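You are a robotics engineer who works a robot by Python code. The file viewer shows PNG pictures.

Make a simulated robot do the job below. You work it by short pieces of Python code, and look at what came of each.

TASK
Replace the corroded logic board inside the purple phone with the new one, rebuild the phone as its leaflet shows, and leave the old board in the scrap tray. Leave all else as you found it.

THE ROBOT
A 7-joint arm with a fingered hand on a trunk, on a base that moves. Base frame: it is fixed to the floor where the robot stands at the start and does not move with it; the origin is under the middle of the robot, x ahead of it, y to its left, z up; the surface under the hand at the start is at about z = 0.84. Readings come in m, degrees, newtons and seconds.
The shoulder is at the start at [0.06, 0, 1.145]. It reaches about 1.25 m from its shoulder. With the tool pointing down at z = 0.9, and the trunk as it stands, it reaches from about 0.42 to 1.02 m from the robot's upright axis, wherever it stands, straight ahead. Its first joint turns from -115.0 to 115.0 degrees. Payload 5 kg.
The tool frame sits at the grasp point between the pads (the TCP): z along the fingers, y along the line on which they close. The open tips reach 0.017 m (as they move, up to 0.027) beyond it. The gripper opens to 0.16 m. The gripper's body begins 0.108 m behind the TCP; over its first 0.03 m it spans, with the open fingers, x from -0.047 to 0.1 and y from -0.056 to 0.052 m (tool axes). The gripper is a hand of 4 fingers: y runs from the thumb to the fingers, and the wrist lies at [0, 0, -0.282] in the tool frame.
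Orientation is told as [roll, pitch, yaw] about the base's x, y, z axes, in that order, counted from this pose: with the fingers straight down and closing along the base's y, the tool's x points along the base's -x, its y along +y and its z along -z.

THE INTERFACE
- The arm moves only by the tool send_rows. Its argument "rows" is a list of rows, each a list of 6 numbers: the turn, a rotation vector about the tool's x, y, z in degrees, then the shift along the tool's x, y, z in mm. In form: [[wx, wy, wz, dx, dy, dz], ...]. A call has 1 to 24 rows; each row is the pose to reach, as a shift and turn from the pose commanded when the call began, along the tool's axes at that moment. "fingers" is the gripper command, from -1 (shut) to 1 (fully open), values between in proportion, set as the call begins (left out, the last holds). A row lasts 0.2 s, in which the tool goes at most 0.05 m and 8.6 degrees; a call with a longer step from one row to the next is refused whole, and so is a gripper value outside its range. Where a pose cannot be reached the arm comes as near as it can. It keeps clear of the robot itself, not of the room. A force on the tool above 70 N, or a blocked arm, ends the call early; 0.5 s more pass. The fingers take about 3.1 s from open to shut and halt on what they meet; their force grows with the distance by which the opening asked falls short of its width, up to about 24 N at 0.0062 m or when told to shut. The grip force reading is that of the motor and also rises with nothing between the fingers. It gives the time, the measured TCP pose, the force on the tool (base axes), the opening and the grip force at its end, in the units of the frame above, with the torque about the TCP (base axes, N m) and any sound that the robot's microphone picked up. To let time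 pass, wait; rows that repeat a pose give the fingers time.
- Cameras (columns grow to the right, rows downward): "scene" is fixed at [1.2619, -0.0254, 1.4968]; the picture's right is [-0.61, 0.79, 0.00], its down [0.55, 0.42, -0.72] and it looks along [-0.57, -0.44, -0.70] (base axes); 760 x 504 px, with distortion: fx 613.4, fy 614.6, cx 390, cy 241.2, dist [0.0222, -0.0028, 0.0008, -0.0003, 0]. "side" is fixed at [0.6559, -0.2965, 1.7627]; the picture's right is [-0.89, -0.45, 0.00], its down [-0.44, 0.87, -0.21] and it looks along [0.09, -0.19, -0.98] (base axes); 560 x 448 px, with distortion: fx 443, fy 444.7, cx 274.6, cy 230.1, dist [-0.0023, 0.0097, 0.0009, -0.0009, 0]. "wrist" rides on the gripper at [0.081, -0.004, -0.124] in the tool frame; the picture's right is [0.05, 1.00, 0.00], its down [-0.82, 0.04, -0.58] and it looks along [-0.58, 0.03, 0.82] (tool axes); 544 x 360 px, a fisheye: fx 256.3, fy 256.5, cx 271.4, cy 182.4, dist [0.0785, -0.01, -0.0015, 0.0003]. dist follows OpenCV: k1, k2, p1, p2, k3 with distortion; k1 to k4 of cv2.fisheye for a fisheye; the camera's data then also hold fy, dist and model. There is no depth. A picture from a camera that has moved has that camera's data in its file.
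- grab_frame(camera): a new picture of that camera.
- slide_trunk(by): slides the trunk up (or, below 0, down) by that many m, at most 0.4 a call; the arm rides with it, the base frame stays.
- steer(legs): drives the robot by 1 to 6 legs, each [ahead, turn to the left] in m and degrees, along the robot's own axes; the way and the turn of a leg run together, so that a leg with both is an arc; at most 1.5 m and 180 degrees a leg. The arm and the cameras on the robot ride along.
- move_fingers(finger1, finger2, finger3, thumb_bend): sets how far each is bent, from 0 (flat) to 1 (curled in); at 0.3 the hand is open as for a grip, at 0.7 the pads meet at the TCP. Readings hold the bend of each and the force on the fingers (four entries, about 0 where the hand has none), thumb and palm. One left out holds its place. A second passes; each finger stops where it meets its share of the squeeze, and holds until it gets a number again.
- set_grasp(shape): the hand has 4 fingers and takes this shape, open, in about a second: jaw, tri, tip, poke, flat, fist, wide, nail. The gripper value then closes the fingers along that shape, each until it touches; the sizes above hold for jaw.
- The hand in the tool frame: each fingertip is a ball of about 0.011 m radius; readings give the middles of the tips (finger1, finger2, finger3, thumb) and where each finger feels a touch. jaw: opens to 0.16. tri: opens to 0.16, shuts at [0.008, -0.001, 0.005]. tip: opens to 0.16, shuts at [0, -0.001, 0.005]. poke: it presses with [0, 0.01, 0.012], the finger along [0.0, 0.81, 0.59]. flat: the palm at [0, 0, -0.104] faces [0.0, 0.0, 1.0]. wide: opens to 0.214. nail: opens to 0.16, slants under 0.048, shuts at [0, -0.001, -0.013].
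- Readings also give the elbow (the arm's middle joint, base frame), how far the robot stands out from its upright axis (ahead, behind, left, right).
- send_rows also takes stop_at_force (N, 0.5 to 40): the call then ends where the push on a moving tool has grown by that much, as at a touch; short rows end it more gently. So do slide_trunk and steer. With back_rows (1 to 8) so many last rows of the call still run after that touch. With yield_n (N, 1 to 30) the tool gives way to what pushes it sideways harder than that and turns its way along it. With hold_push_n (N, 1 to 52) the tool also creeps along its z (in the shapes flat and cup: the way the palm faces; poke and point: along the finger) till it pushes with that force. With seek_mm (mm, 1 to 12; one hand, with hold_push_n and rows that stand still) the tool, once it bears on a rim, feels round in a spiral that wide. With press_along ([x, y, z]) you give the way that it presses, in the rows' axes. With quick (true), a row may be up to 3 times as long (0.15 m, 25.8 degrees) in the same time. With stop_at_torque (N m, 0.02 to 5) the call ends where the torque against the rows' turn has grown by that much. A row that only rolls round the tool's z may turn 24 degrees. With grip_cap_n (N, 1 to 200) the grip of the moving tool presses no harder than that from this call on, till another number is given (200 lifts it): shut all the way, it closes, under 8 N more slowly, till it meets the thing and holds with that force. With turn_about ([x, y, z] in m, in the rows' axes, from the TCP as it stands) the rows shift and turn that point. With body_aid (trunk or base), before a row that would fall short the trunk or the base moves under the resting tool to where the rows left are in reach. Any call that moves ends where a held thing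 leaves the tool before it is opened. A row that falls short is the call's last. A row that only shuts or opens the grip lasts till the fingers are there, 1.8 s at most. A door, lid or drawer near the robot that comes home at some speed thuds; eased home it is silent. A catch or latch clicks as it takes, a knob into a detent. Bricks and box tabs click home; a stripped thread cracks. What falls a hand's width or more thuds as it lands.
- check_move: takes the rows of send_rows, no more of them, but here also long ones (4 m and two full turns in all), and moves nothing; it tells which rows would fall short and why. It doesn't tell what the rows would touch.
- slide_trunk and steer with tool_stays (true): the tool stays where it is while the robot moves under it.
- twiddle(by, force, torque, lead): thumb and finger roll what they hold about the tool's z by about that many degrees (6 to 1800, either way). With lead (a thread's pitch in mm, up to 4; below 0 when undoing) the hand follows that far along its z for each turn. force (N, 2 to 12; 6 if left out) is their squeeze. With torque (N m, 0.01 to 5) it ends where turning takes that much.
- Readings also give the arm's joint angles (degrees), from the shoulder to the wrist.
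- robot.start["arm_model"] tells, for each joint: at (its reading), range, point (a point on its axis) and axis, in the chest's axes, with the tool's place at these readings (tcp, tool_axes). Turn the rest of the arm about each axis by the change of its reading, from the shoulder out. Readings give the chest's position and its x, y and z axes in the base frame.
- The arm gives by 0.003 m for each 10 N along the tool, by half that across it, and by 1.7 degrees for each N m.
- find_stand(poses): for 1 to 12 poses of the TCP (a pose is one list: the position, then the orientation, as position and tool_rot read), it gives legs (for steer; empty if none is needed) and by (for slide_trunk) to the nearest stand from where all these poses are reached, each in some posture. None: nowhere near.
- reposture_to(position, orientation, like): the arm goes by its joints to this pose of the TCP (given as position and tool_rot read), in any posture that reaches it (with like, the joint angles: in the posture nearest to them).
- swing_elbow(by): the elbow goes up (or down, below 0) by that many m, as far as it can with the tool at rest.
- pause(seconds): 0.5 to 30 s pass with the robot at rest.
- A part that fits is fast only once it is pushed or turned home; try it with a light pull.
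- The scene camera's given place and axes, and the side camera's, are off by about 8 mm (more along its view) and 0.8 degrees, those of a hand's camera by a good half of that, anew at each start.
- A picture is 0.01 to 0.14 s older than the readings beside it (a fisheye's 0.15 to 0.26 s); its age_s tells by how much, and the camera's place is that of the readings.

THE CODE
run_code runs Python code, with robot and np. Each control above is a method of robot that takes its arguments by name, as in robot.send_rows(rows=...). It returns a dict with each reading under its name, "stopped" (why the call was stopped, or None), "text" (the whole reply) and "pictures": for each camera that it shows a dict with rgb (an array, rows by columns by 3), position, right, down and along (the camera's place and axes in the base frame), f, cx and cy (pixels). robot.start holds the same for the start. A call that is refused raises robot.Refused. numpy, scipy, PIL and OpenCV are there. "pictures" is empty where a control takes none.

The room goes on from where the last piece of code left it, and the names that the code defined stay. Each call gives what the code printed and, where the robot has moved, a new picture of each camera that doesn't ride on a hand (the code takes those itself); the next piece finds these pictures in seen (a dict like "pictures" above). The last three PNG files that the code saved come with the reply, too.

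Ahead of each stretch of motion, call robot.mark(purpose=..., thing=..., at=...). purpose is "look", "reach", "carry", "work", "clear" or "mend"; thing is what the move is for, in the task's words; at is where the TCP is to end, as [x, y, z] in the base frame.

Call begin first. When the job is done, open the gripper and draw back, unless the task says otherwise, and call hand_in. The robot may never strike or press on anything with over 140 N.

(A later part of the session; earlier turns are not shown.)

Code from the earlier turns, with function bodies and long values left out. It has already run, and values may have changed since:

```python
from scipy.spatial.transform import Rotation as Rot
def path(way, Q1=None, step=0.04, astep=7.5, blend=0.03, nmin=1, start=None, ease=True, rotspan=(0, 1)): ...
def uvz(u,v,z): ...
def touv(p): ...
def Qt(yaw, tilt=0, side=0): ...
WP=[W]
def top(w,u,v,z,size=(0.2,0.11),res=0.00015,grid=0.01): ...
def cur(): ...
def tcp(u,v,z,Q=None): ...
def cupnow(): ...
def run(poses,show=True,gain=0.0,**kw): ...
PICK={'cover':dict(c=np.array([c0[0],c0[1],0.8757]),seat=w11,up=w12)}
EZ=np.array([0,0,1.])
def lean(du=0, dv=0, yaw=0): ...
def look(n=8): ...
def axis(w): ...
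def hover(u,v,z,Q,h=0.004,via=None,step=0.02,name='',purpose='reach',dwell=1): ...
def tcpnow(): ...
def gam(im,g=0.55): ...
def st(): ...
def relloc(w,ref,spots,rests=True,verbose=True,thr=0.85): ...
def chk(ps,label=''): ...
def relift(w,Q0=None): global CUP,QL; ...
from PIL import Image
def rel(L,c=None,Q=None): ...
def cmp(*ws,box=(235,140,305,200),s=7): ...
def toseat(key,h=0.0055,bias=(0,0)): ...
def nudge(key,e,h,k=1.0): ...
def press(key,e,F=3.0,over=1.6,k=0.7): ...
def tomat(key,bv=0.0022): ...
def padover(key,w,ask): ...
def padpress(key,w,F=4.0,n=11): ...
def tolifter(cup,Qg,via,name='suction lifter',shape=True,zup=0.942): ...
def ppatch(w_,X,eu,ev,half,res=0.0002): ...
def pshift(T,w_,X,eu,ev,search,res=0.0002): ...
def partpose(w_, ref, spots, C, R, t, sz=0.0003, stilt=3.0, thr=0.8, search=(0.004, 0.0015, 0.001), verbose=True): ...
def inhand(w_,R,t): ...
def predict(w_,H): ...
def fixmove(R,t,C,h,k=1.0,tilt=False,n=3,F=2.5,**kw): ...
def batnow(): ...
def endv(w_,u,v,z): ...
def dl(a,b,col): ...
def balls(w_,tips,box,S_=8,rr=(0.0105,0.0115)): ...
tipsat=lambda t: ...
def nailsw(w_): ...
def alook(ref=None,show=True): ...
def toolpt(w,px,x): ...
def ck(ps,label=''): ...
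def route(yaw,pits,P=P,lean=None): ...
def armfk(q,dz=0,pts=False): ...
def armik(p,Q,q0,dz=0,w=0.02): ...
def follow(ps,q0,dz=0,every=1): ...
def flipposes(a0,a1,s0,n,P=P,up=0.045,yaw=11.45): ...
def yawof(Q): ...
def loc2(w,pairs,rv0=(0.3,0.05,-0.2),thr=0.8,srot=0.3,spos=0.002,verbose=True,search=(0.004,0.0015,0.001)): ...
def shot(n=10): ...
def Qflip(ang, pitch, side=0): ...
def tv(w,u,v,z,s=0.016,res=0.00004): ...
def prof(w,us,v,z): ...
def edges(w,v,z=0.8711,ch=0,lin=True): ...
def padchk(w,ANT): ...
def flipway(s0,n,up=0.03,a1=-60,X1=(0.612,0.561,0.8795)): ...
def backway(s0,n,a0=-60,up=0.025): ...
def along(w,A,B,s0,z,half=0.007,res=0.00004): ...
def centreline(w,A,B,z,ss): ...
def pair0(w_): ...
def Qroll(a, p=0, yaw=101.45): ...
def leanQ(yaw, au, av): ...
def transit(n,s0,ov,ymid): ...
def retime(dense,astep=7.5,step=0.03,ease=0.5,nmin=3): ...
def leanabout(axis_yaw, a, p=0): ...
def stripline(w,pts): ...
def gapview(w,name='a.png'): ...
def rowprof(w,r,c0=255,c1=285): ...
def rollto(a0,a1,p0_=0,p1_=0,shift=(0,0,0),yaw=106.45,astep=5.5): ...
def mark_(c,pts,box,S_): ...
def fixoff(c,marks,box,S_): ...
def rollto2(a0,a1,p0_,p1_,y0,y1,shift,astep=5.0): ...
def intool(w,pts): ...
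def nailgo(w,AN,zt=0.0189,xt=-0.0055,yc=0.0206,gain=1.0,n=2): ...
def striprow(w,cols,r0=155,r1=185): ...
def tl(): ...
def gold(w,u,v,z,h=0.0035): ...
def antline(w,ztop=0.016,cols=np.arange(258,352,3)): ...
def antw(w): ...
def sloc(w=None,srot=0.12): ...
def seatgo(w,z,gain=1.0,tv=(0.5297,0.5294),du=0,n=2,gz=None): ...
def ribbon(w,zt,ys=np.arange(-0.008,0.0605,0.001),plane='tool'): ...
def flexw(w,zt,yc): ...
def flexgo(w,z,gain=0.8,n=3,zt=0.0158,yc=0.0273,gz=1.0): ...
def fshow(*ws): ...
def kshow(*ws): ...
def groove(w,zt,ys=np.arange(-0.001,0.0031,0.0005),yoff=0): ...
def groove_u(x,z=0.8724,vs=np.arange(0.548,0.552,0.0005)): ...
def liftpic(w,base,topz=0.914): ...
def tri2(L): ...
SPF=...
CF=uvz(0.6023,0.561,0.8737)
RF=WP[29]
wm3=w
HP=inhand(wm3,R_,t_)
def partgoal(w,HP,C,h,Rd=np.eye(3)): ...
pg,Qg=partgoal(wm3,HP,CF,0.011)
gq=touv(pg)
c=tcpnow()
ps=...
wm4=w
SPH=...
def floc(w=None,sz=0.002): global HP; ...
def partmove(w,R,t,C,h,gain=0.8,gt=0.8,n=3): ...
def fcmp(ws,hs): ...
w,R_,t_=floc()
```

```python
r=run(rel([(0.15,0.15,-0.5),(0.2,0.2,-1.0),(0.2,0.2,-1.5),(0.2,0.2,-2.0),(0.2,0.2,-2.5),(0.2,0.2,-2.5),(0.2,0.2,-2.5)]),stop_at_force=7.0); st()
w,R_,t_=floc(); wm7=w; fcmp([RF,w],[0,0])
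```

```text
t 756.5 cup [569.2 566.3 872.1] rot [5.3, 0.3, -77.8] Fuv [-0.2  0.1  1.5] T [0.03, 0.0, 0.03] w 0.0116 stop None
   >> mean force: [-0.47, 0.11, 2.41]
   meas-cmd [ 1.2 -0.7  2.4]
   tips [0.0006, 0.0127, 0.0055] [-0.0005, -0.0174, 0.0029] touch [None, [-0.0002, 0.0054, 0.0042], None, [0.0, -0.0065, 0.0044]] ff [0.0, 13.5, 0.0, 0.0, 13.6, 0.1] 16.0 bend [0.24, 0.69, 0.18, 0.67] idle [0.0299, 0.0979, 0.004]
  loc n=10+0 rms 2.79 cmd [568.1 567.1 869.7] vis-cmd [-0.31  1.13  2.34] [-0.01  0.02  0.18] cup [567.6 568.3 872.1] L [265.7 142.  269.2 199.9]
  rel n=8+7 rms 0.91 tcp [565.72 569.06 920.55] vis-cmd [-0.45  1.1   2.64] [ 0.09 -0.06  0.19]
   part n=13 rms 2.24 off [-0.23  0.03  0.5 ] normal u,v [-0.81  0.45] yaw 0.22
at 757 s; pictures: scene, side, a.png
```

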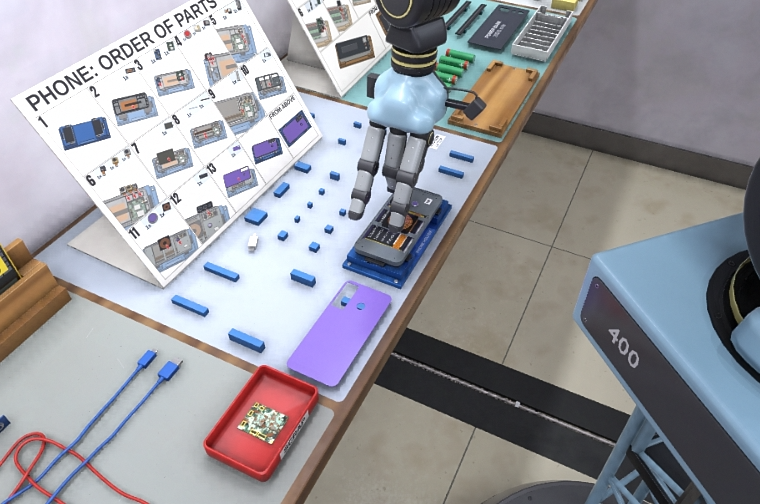

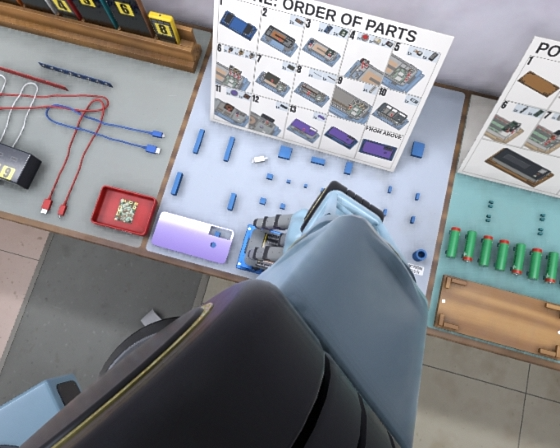

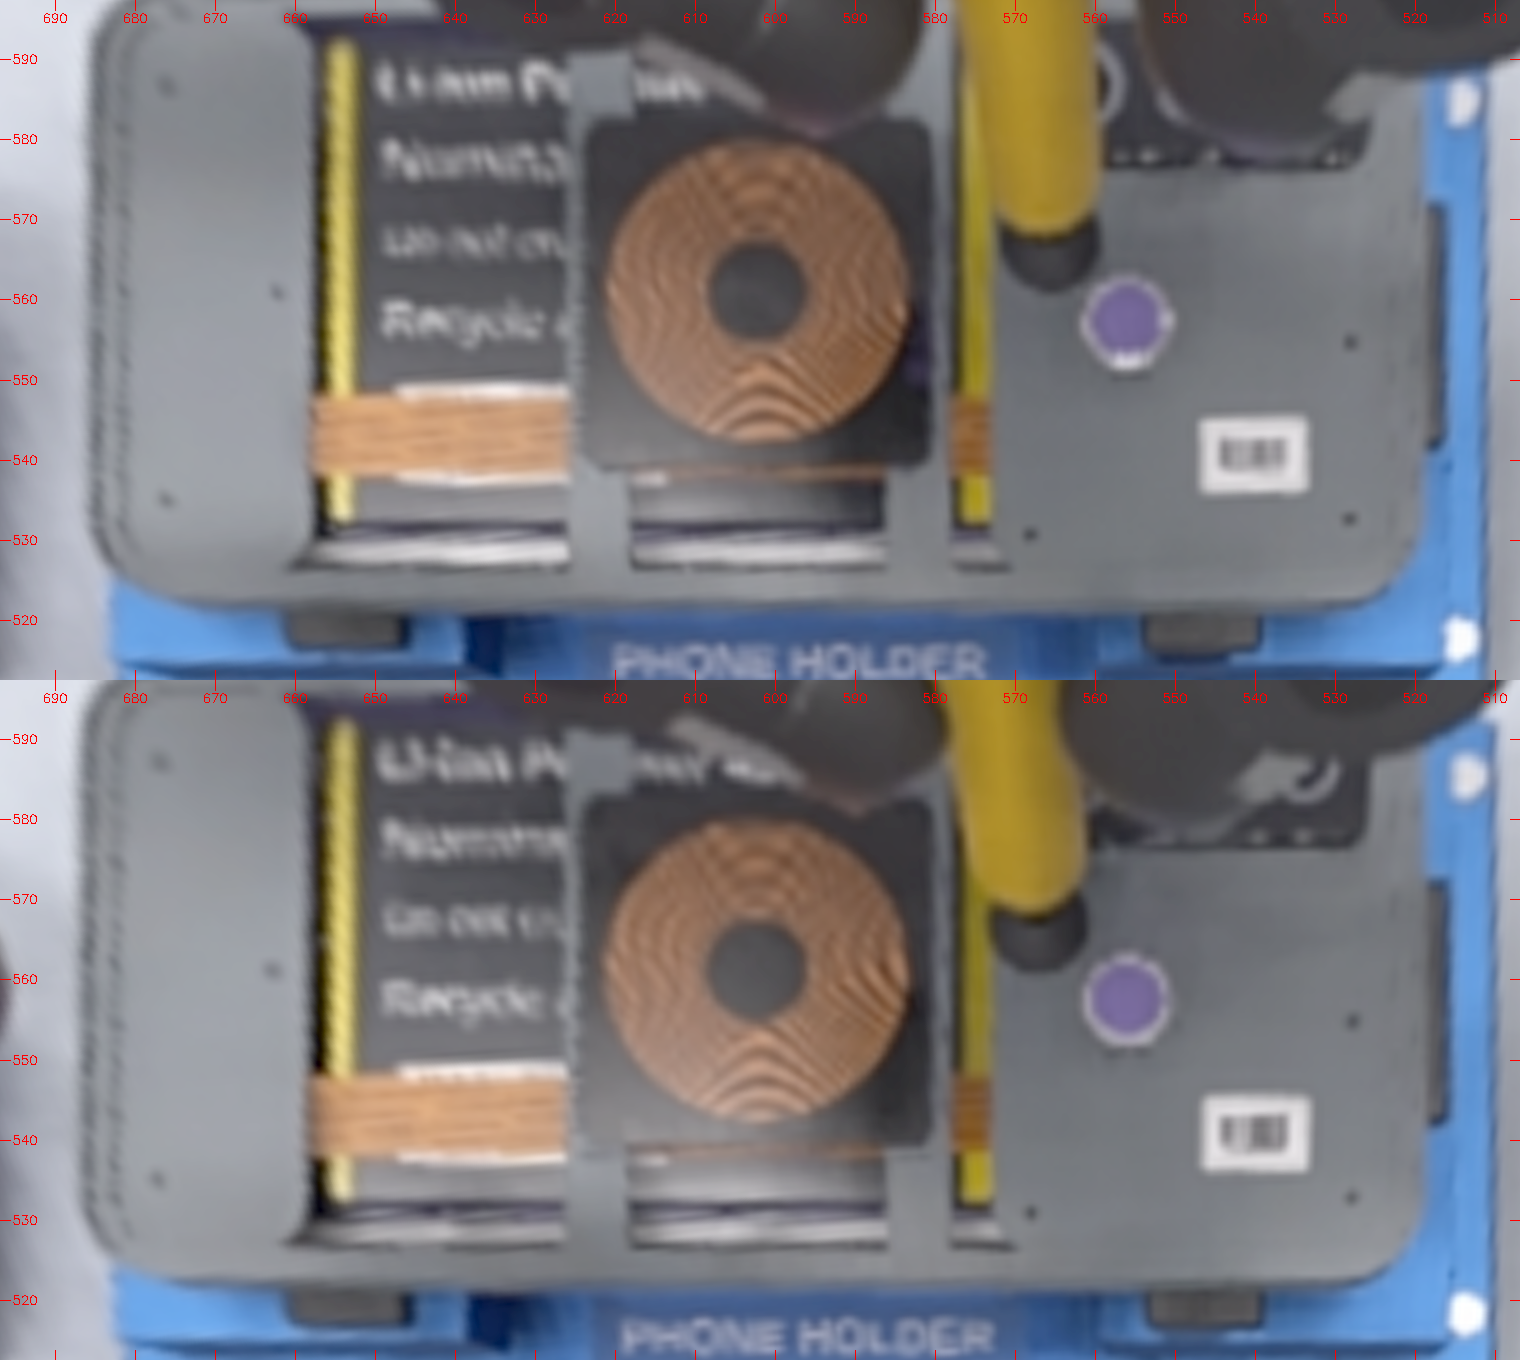

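```python
r=run(rel([(0,0,-0.6*k) for k in range(1,7)]+[(0,0,-3.6)]*2),stop_at_force=8.5); st()
w,R_,t_=floc(); wm8=w; fcmp([RF,w],[0,0])
```

```text
t 758.3 cup [569.1 566.8 870.7] rot [5.3, 0.2, -77.9] Fuv [-0.5 -0.3  2.8] T [-0.01, 0.03, -0.03] w 0.0117 stop stopped in row 6: the force on the tool changed by as much as was asked; the commanded pose now lies on the row's line, as far along as the tool got
   >> heard: snap
   >> stopped in row 6: the force on the tool changed by as much as was asked; the commanded pose now lies on the row's line, as far along as the tool got
   tips [0.0006, 0.0127, 0.0055] [0.0004, -0.016, 0.0029] touch [None, [-0.0003, 0.0055, 0.0046], None, [-0.0003, -0.0064, 0.0041]] ff [0.1, 14.6, 0.0, 0.1, 15.0, 0.1] 16.4 bend [0.24, 0.69, 0.18, 0.67] idle [0.0299, 0.0979, 0.004]
  loc n=10+0 rms 2.31 cmd [568.1 567.1 870.7] vis-cmd [0.14 0.79 0.64] [-0.05  0.06  0.17] cup [568.1 568.5 871.3] L [265.7 142.6 269.7 200.2]
  rel n=8+7 rms 1.10 tcp [566.11 568.75 919.85] vis-cmd [-0.07  0.79  0.95] [ 0.08 -0.07  0.17]
   part n=13 rms 2.81 off [-0.11  0.13 -0.18] normal u,v [-0.3   0.28] yaw 0.20
at 758 s; pictures: scene, side, a.png
```

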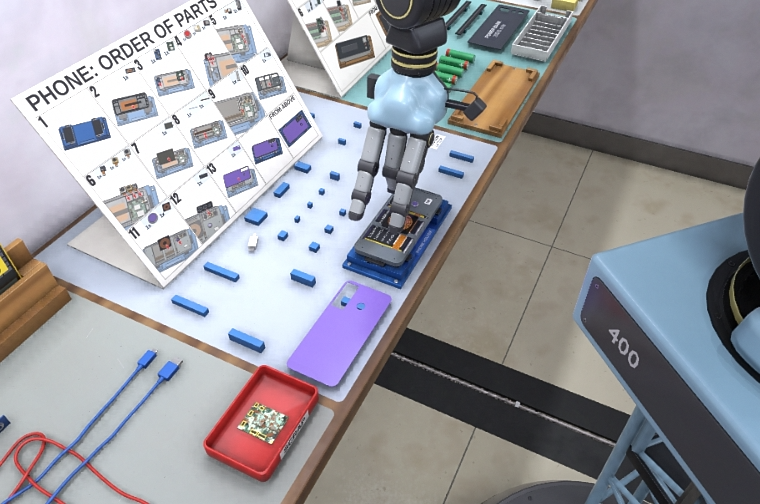

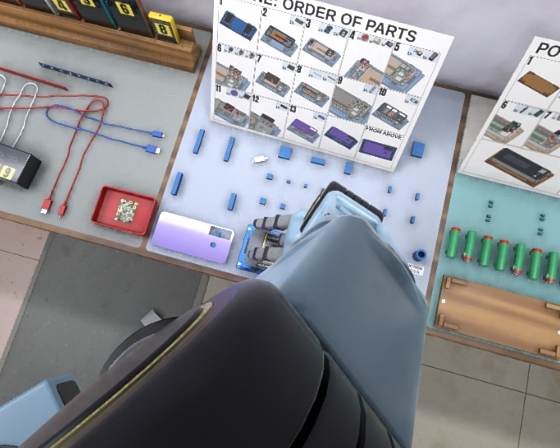

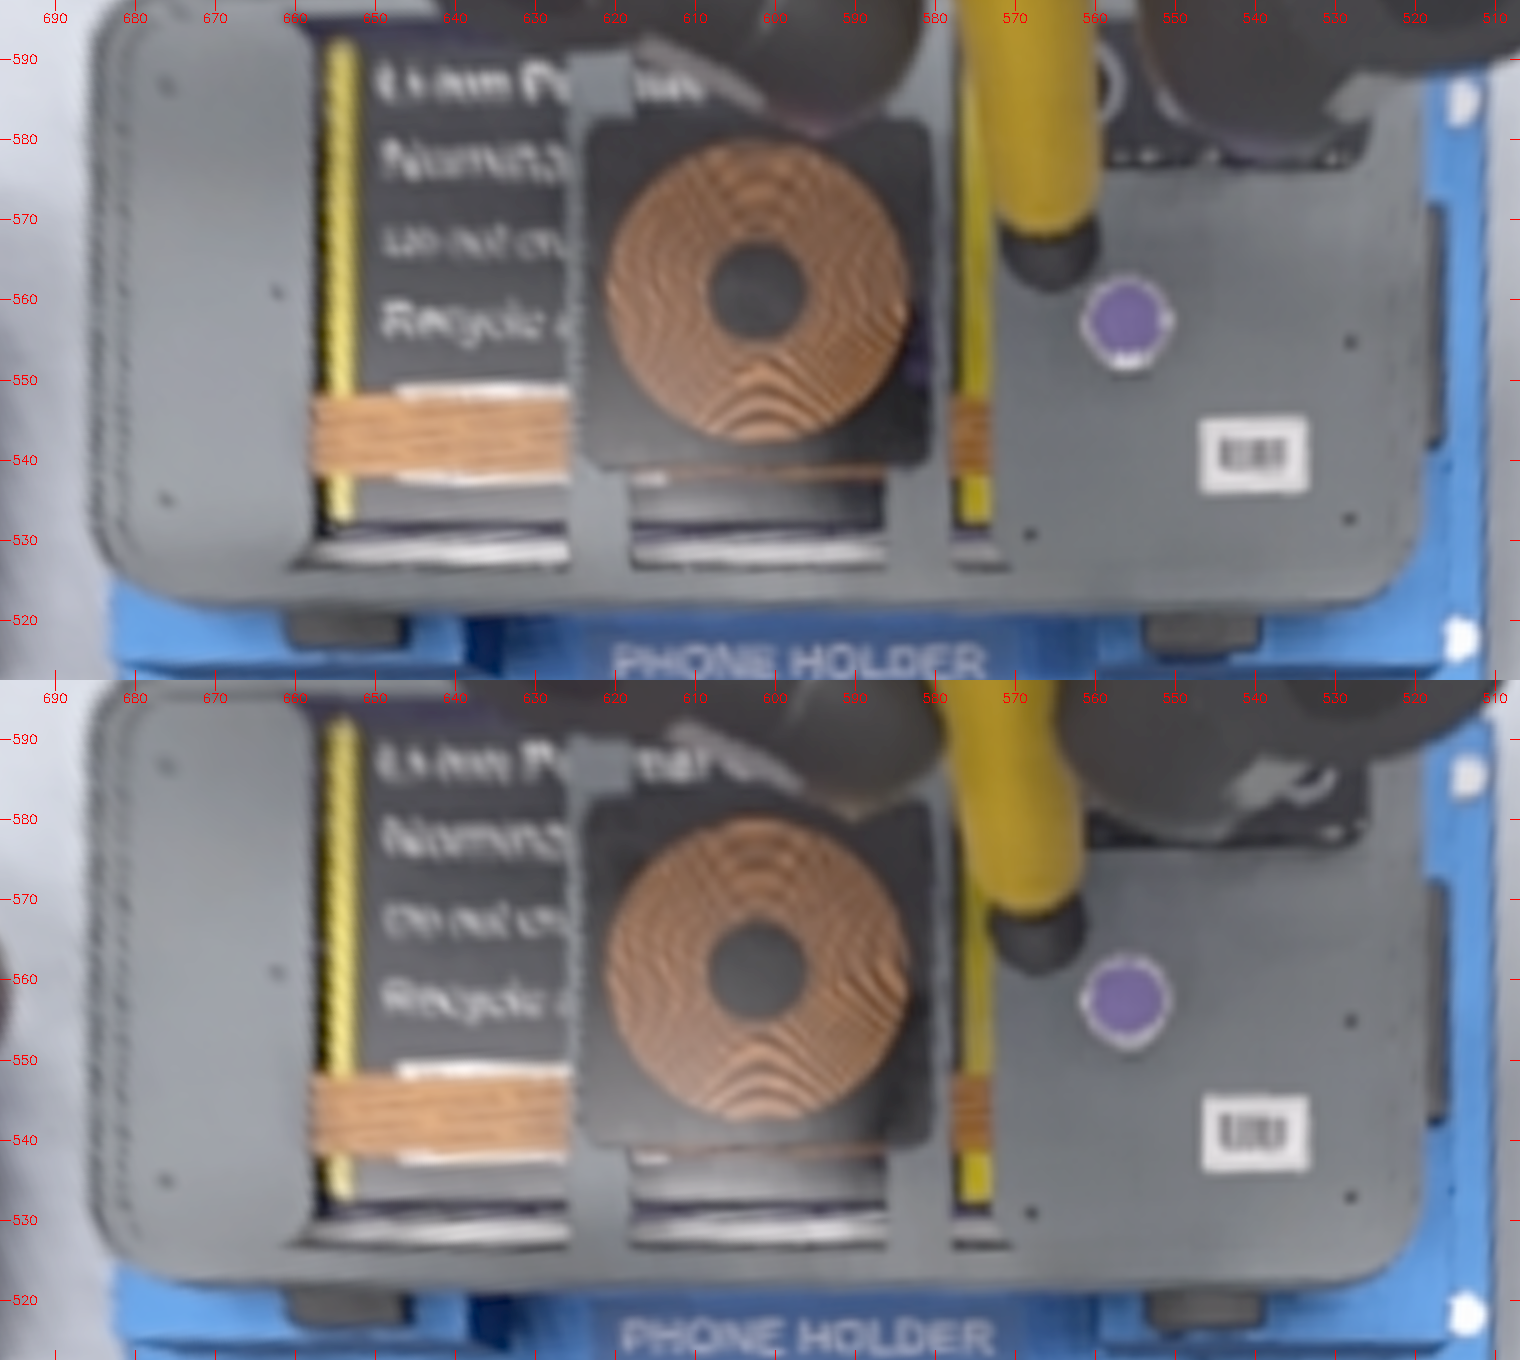

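```python
r=run(rel([(0,0,0.5),(0,0,1.0),(0,0,1.5),(0,0,1.9),(0,0,1.9),(0,0,1.9)]),stop_at_force=4.5); st()
w,R_,t_=floc(); wm9=w
```

```text
t 759.7 cup [569.3 566.9 871.1] rot [5.4, 0.3, -77.9] Fuv [-0.7  0.1 -1.7] T [0.02, 0.03, -0.02] w 0.0117 stop None
   >> mean force: [-0.29, -0.12, -2.25]
   meas-cmd [ 1.3 -0.1 -1. ]
   tips [0.0006, 0.0127, 0.0055] [0.0004, -0.016, 0.0029] touch [None, [-0.0001, 0.0059, 0.0053], None, [-0.0002, -0.0072, 0.0039]] ff [0.0, 13.7, 0.0, 0.1, 13.9, 0.0] 15.7 bend [0.24, 0.69, 0.19, 0.67] idle [0.0299, 0.0979, 0.004]
  loc n=10+0 rms 2.36 cmd [568.1 567.1 872.6] vis-cmd [ 0.35  0.82 -0.75] [-0.    0.08  0.16] cup [568.  568.2 871.8] L [265.2 142.2 269.6 199.6]
  rel n=8+8 rms 1.09 tcp [566.32 568.81 920.54] vis-cmd [ 0.14  0.85 -0.26] [ 0.17 -0.05  0.18]
   part n=13 rms 2.38 off [-0.06  0.17 -0.15] normal u,v [-0.27 -0.22] yaw 0.24
at 760 s; pictures: scene, side
```

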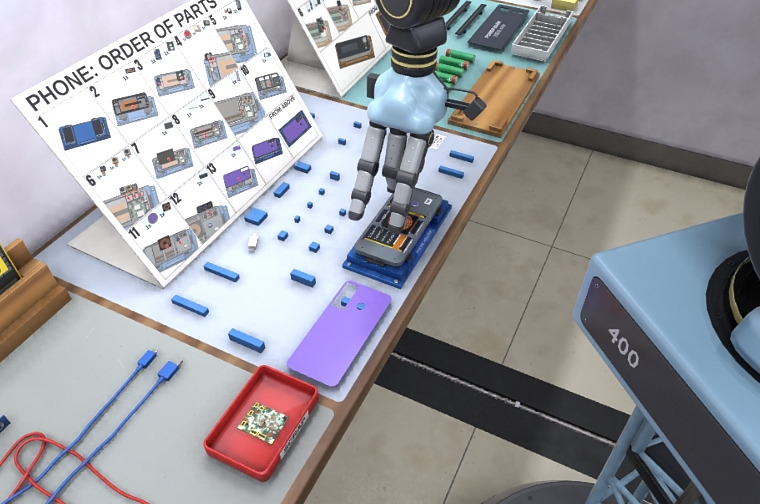

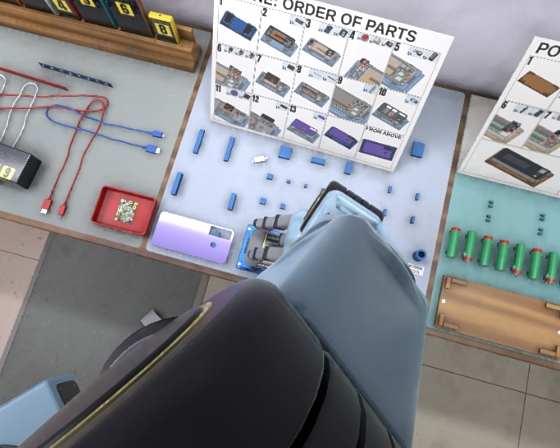

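```python
QL=cur()[1].copy(); c=cupnow(); print(c)
def peel2(c,a1,dep,name,n=5):
    ps=[]
    for t in np.linspace(0,1,n+1):
        Q=lean(a1*t); ps.append((tcp(c[0],c[1],c[2]-dep+0.006*np.sin(np.radians(abs(a1*t))),Q),Q))
    chk(ps); robot.mark(purpose='work',thing='suction lifter on the '+name,at=list(ps[-1][0]))
    r=run(ps+ps[-1:]); st(); return r
r=peel2(c,-15,0.0017,'inner frame'); cpeel=c
w=look(12); wm10=w; print(axis(w)[0])
cmp(wm9,w,box=(225,115,315,215),s=7)
```

```text
[0.5681 0.5671 0.8726]
 every row is in reach
t 762.4 cup [567.8 568.5 873.3] rot [20.2, 0.3, -78.3] Fuv [-0.5 -0.3  3.5] T [0.0, -0.03, 0.01] w 0.0117 stop None
   meas-cmd [ 0.1  1.5 -0.1]
   tips [-0.0001, 0.0139, 0.005] [0.0004, -0.016, 0.0029] touch [None, [-0.0002, 0.0061, 0.0052], None, [-0.0002, -0.0051, 0.0035]] ff [0.0, 14.7, 0.0, 0.0, 14.2, 0.0] 16.1 bend [0.24, 0.69, 0.19, 0.67] idle [0.0299, 0.0979, 0.004]
  loc n=8+0 rms 0.59 cmd [568.1 567.1 872.5] vis-cmd [-0.6   0.63  1.07] [0.16 0.5  0.05] cup [568.1 568.4 873.8] L [266.7 142.8 269.6 200.1]
[-16.52   4.73]
at 762 s; pictures: scene, side, a.png
```

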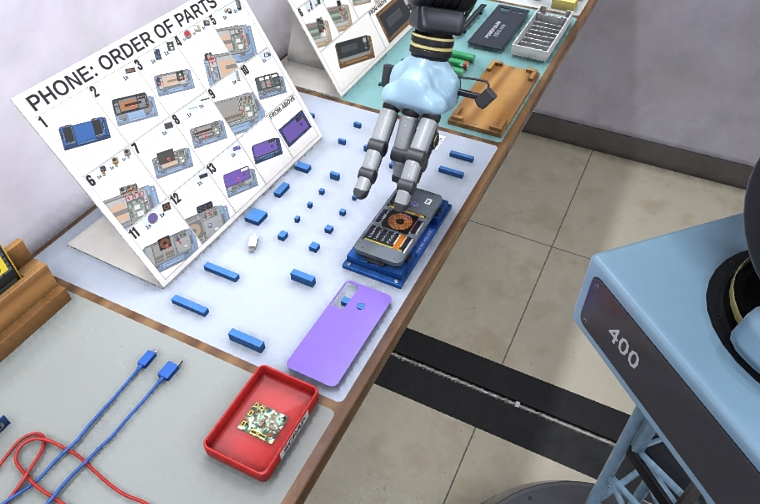

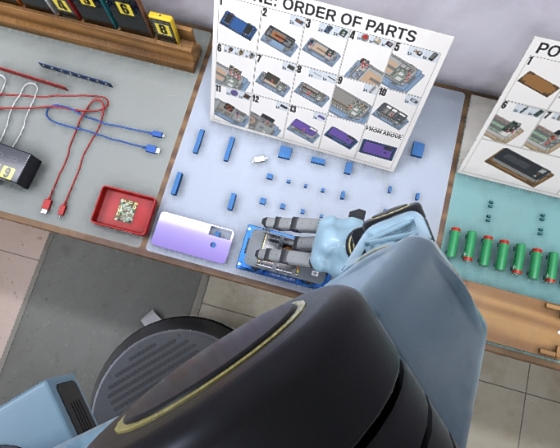

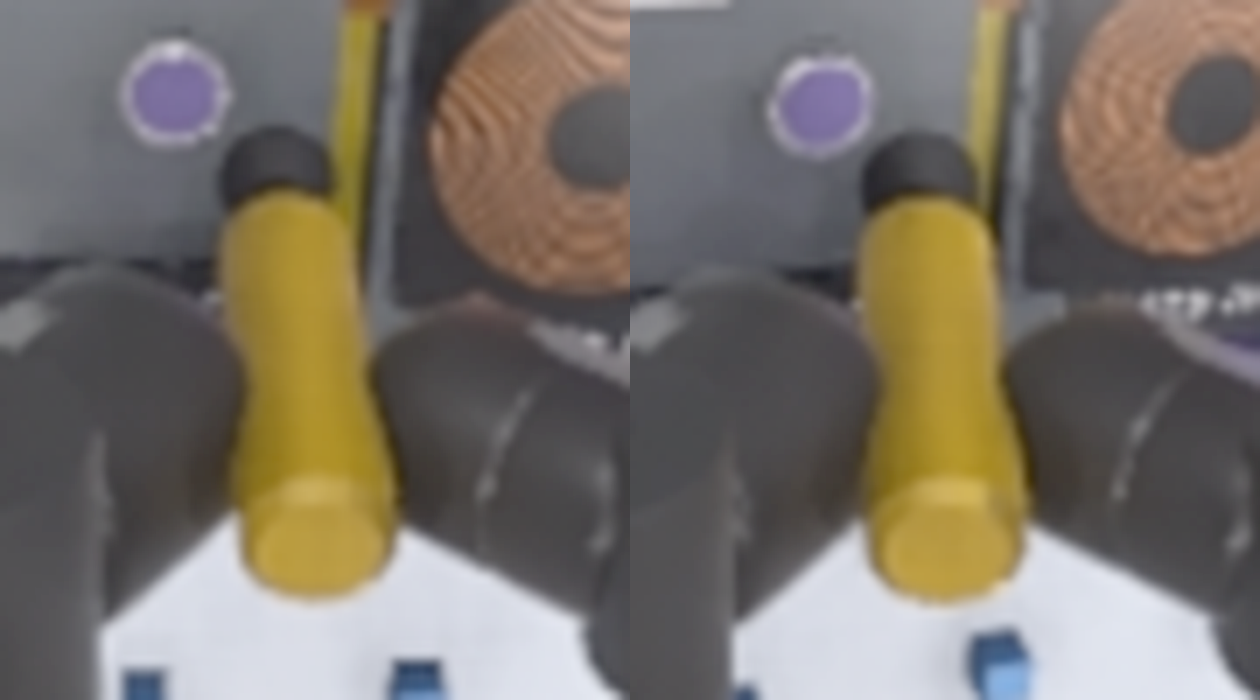

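```python
robot.mark(purpose='clear',thing='inner frame',at=list(cur()[0]+EZ*0.007))
r=run(rel([(0,0,1.2),(0,0,2.5),(0,0,4.5),(0,0,7),(0,0,7)]),stop_at_force=6.5); st()
w=look(12); wm11=w; relloc(w,RF,SPH); R_,t_=partpose(w,RF,SPF,CF,np.eye(3),CF,sz=0.002); print(axis(w))
CV=PICK['cover']
Image.fromarray(np.vstack([gam(top(WP[10],0.602,0.560,0.8753,size=(0.19,0.095),res=0.000125),0.8),gam(top(WP[14],0.602+0.203,0.560-0.0105,0.852,size=(0.19,0.095),res=0.000125),0.8)])).save('a.png')
Image.fromarray(np.vstack([np.hstack([gam(x['rgb'],0.8) for x in (WP[4],WP[9])]),np.hstack([gam(x['rgb'],0.8) for x in (WP[12],WP[20])])])).resize((1600,1059),Image.LANCZOS).save('b.png')
```

```text
t 763.5 cup [568.8 566.5 878.7] rot [20.2, 0.3, -78.3] Fuv [-0.4 -0.6 -0.9] T [0.04, 0.03, 0.03] w 0.0116 stop None
   meas-cmd [ 0.8 -0.6 -0.7]
   tips [-0.0001, 0.0139, 0.005] [0.0004, -0.016, 0.0029] touch [None, [0.0001, 0.0067, 0.0054], None, [0.0009, -0.0075, 0.0041]] ff [0.0, 14.1, 0.1, 0.0, 14.0, 0.0] 15.8 bend [0.24, 0.69, 0.19, 0.67] idle [0.0299, 0.0979, 0.004]
  loc n=8+0 rms 0.64 cmd [568.1 567.1 879.5] vis-cmd [ 0.23  0.41 -1.67] [ 0.23  0.17 -0.23] cup [568.1 567.9 877.7] L [265.5 142.3 270.2 199.8]
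  rel n=6+5 rms 1.00 tcp [554.09 568.38 923.62] vis-cmd [ 0.32  0.42 -1.89] [ 0.13  0.21 -0.17]
   part n=13 rms 2.38 off [ 0.13 -0.05 -0.09] normal u,v [0.19 0.08] yaw 0.19
(array([-15.56,   4.72]), array([-0.0041,  0.0015, -0.0094]), array([ 0.0761, -0.0763,  0.9942]))
at 764 s; pictures: scene, side, a.png, b.png
```

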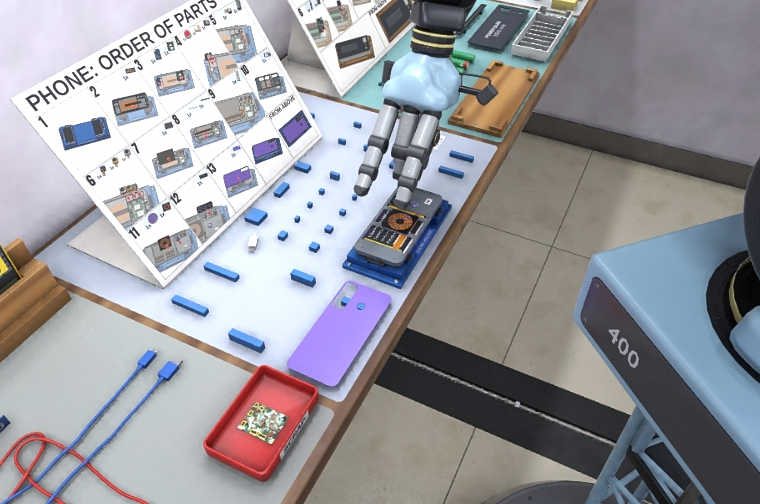

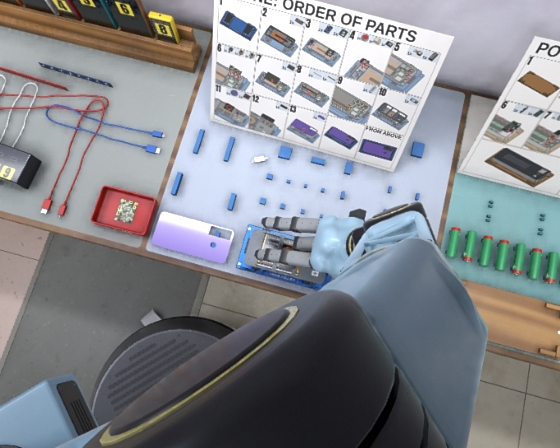

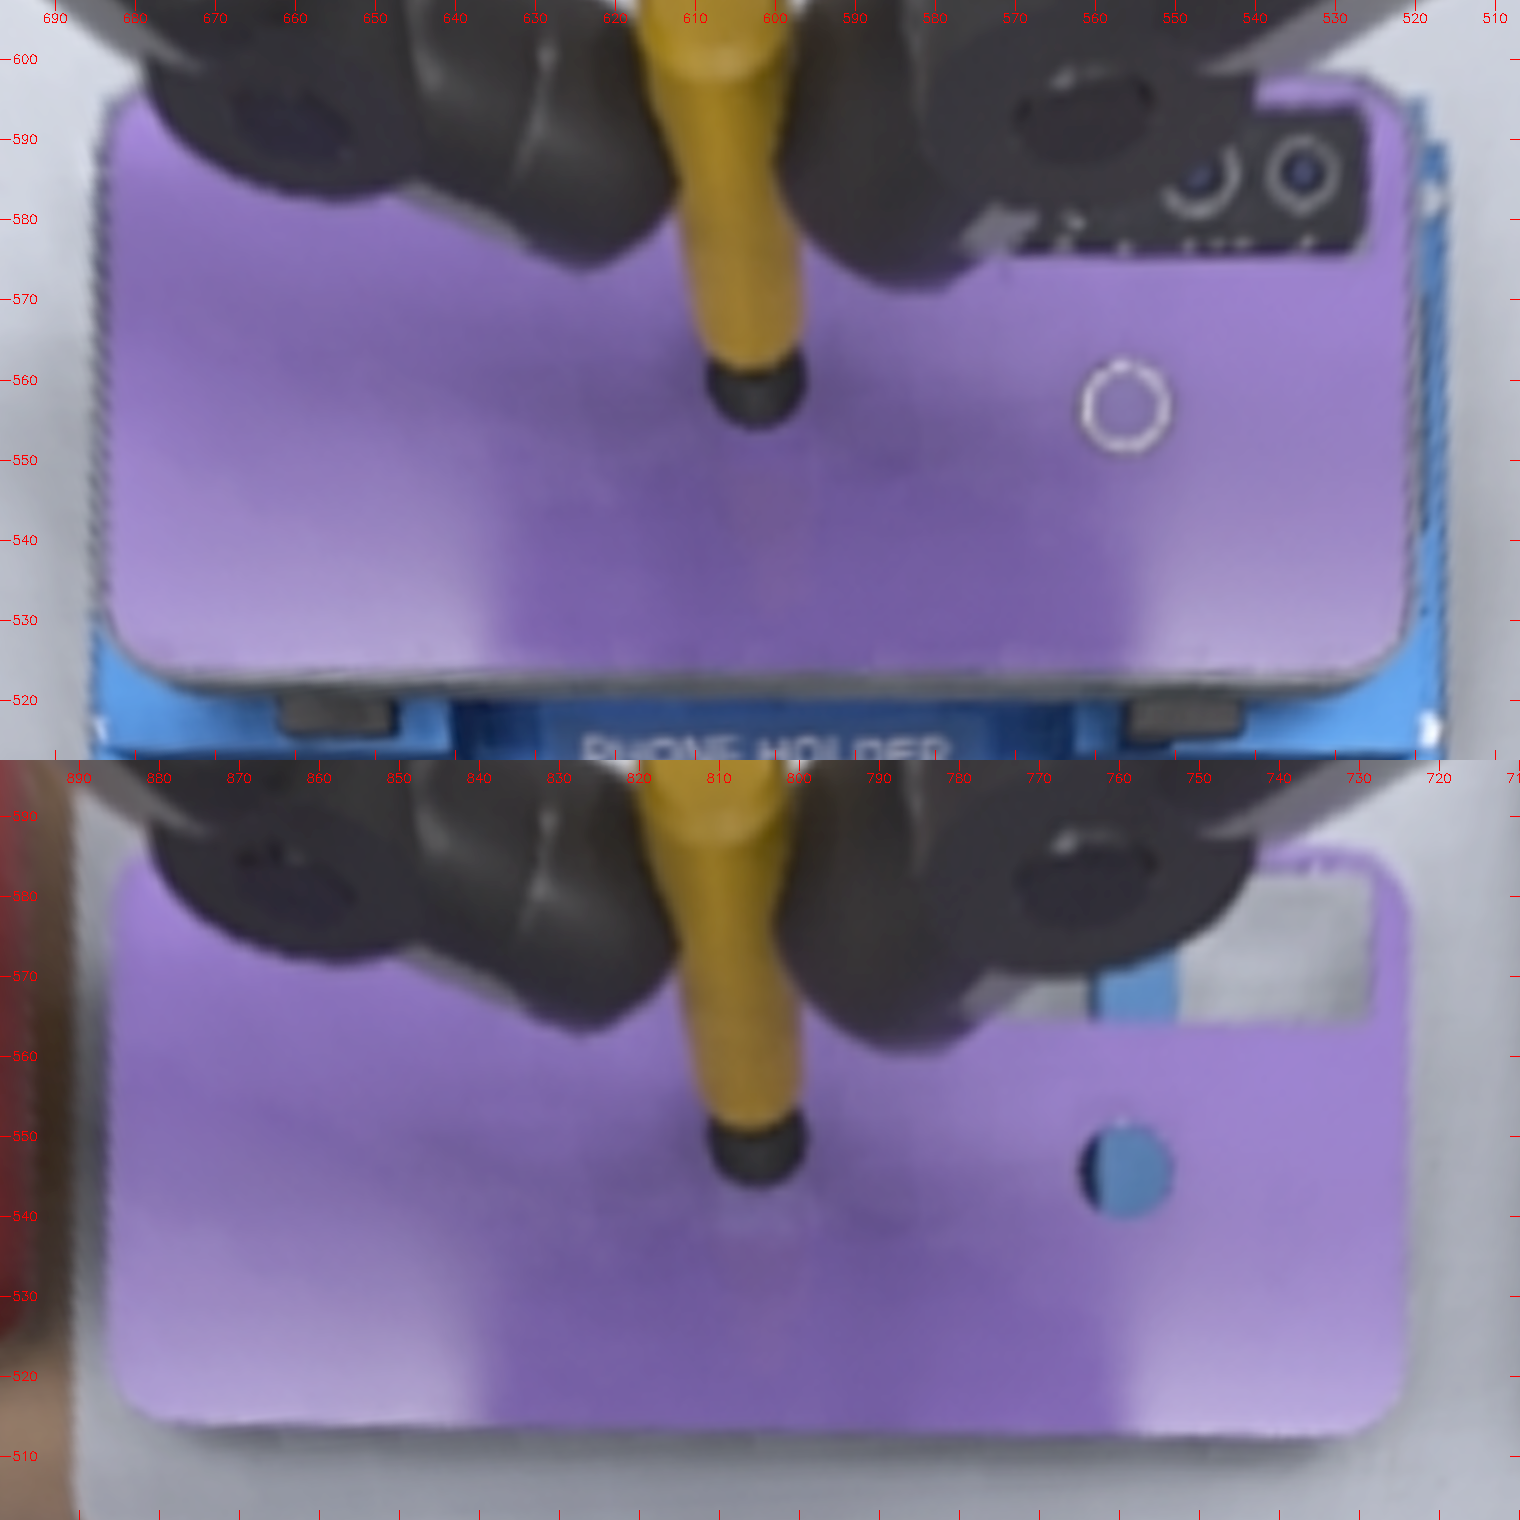

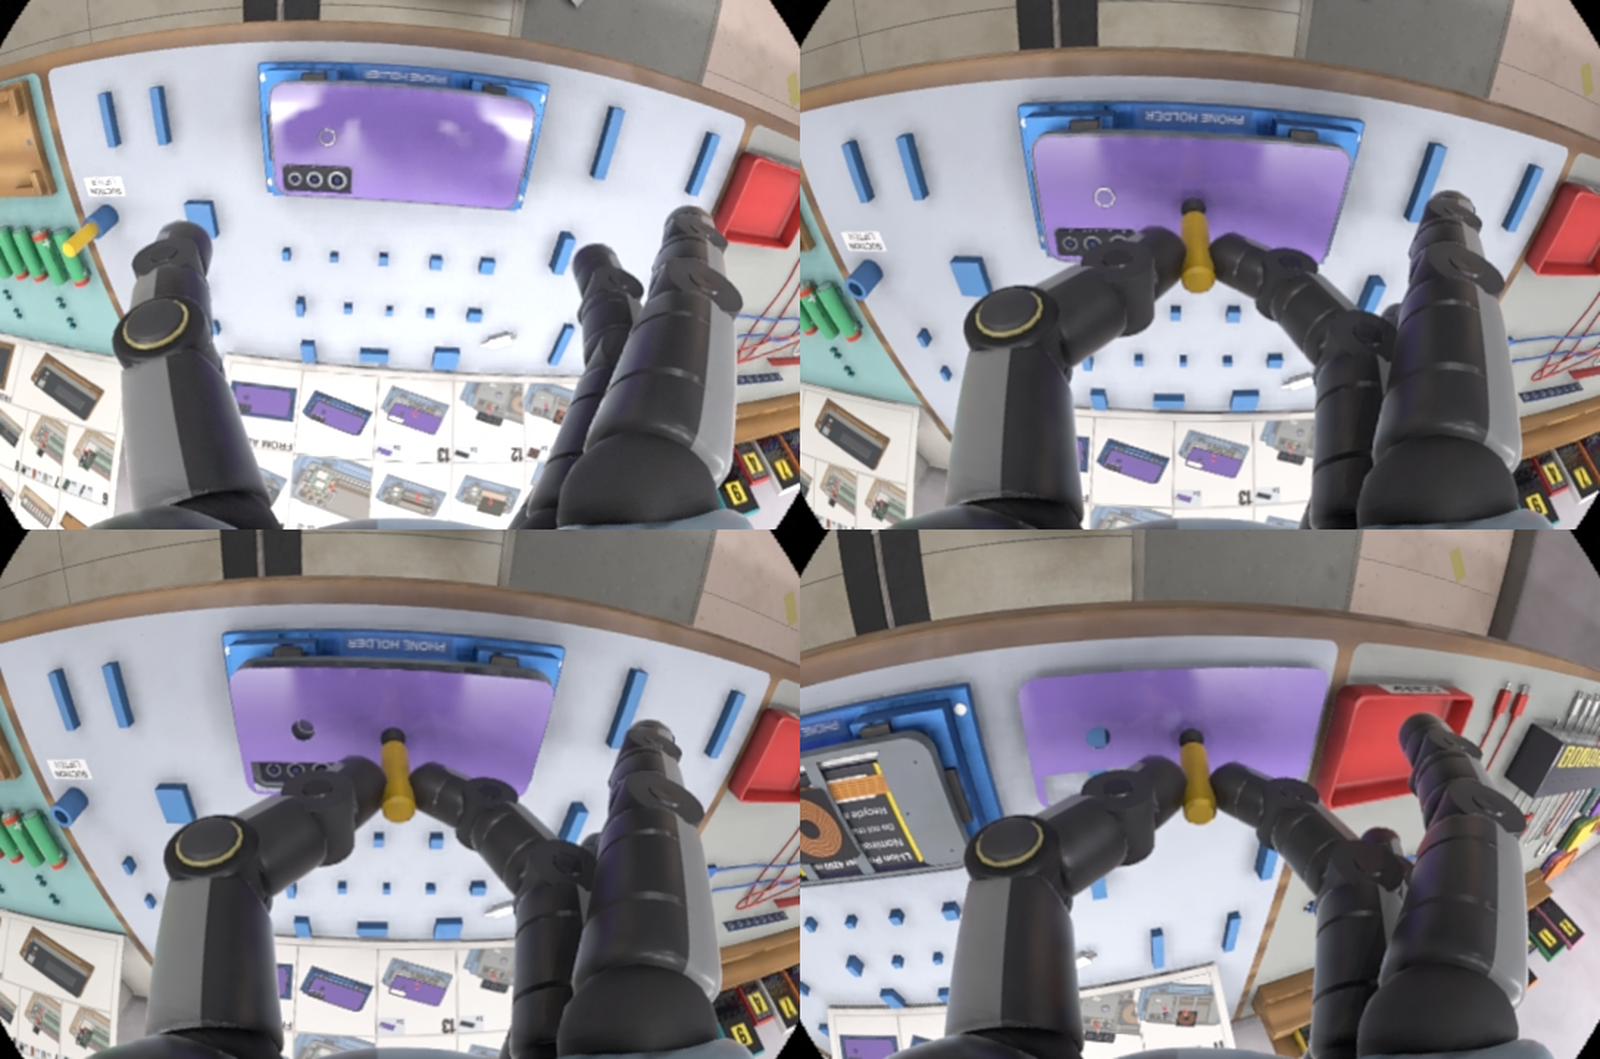

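```python
relift(wm11,Qt(-78.55)); print(Rot.from_matrix(QL@Qt(-78.55).T).as_rotvec(degrees=True))
OFF=np.array([0.0005,0.0008,0.0003])
c=cupnow()
w=hover(0.8050,0.5495,0.8520,QL,h=0.005,via=[(c[0]+0.006,c[1],0.893),(0.790,0.551,0.888)],step=0.025,name='back cover',dwell=2); wc0=w; st(); print(axis(w)[0])
Image.fromarray(np.vstack([gam(top(x,0.602+0.203,0.560-0.0105,0.852,size=(0.19,0.095),res=0.000125),0.8) for x in (WP[14],w)])).save('a.png')
```

```text
cup [568.02 567.78 877.45] cmd [567.85 567.46 879.38]
[-1.8364 -4.8454 -0.    ]
t 767.6 cup [802.6 548.8 855.9] rot [4.3, -2.8, -78.3] Fuv [-0.3  0.6 -1. ] T [0.0, -0.01, 0.03] w 0.0116 stop None
   >> mean force: [0.18, -0.44, -0.15]
   meas-cmd [-1.9  0.1 -0.8]
  loc n=7+0 rms 0.41 cmd [804.5 548.7 856.7] vis-cmd [-0.98  0.58 -1.25] [0.01 0.21 0.26] cup [803.6 549.3 855.5] L [265.7 142.4 270.  199.9]
   tips [-0.0001, 0.0139, 0.005] [0.0004, -0.016, 0.0029] touch [None, [-0.0002, 0.0056, 0.004], None, [-0.0005, -0.0075, 0.0044]] ff [0.0, 13.9, 0.0, 0.1, 14.0, 0.0] 16.3 bend [0.24, 0.69, 0.19, 0.67] idle [0.0299, 0.0979, 0.004]
[-0.03  1.69]
at 768 s; pictures: scene, side, a.png
```

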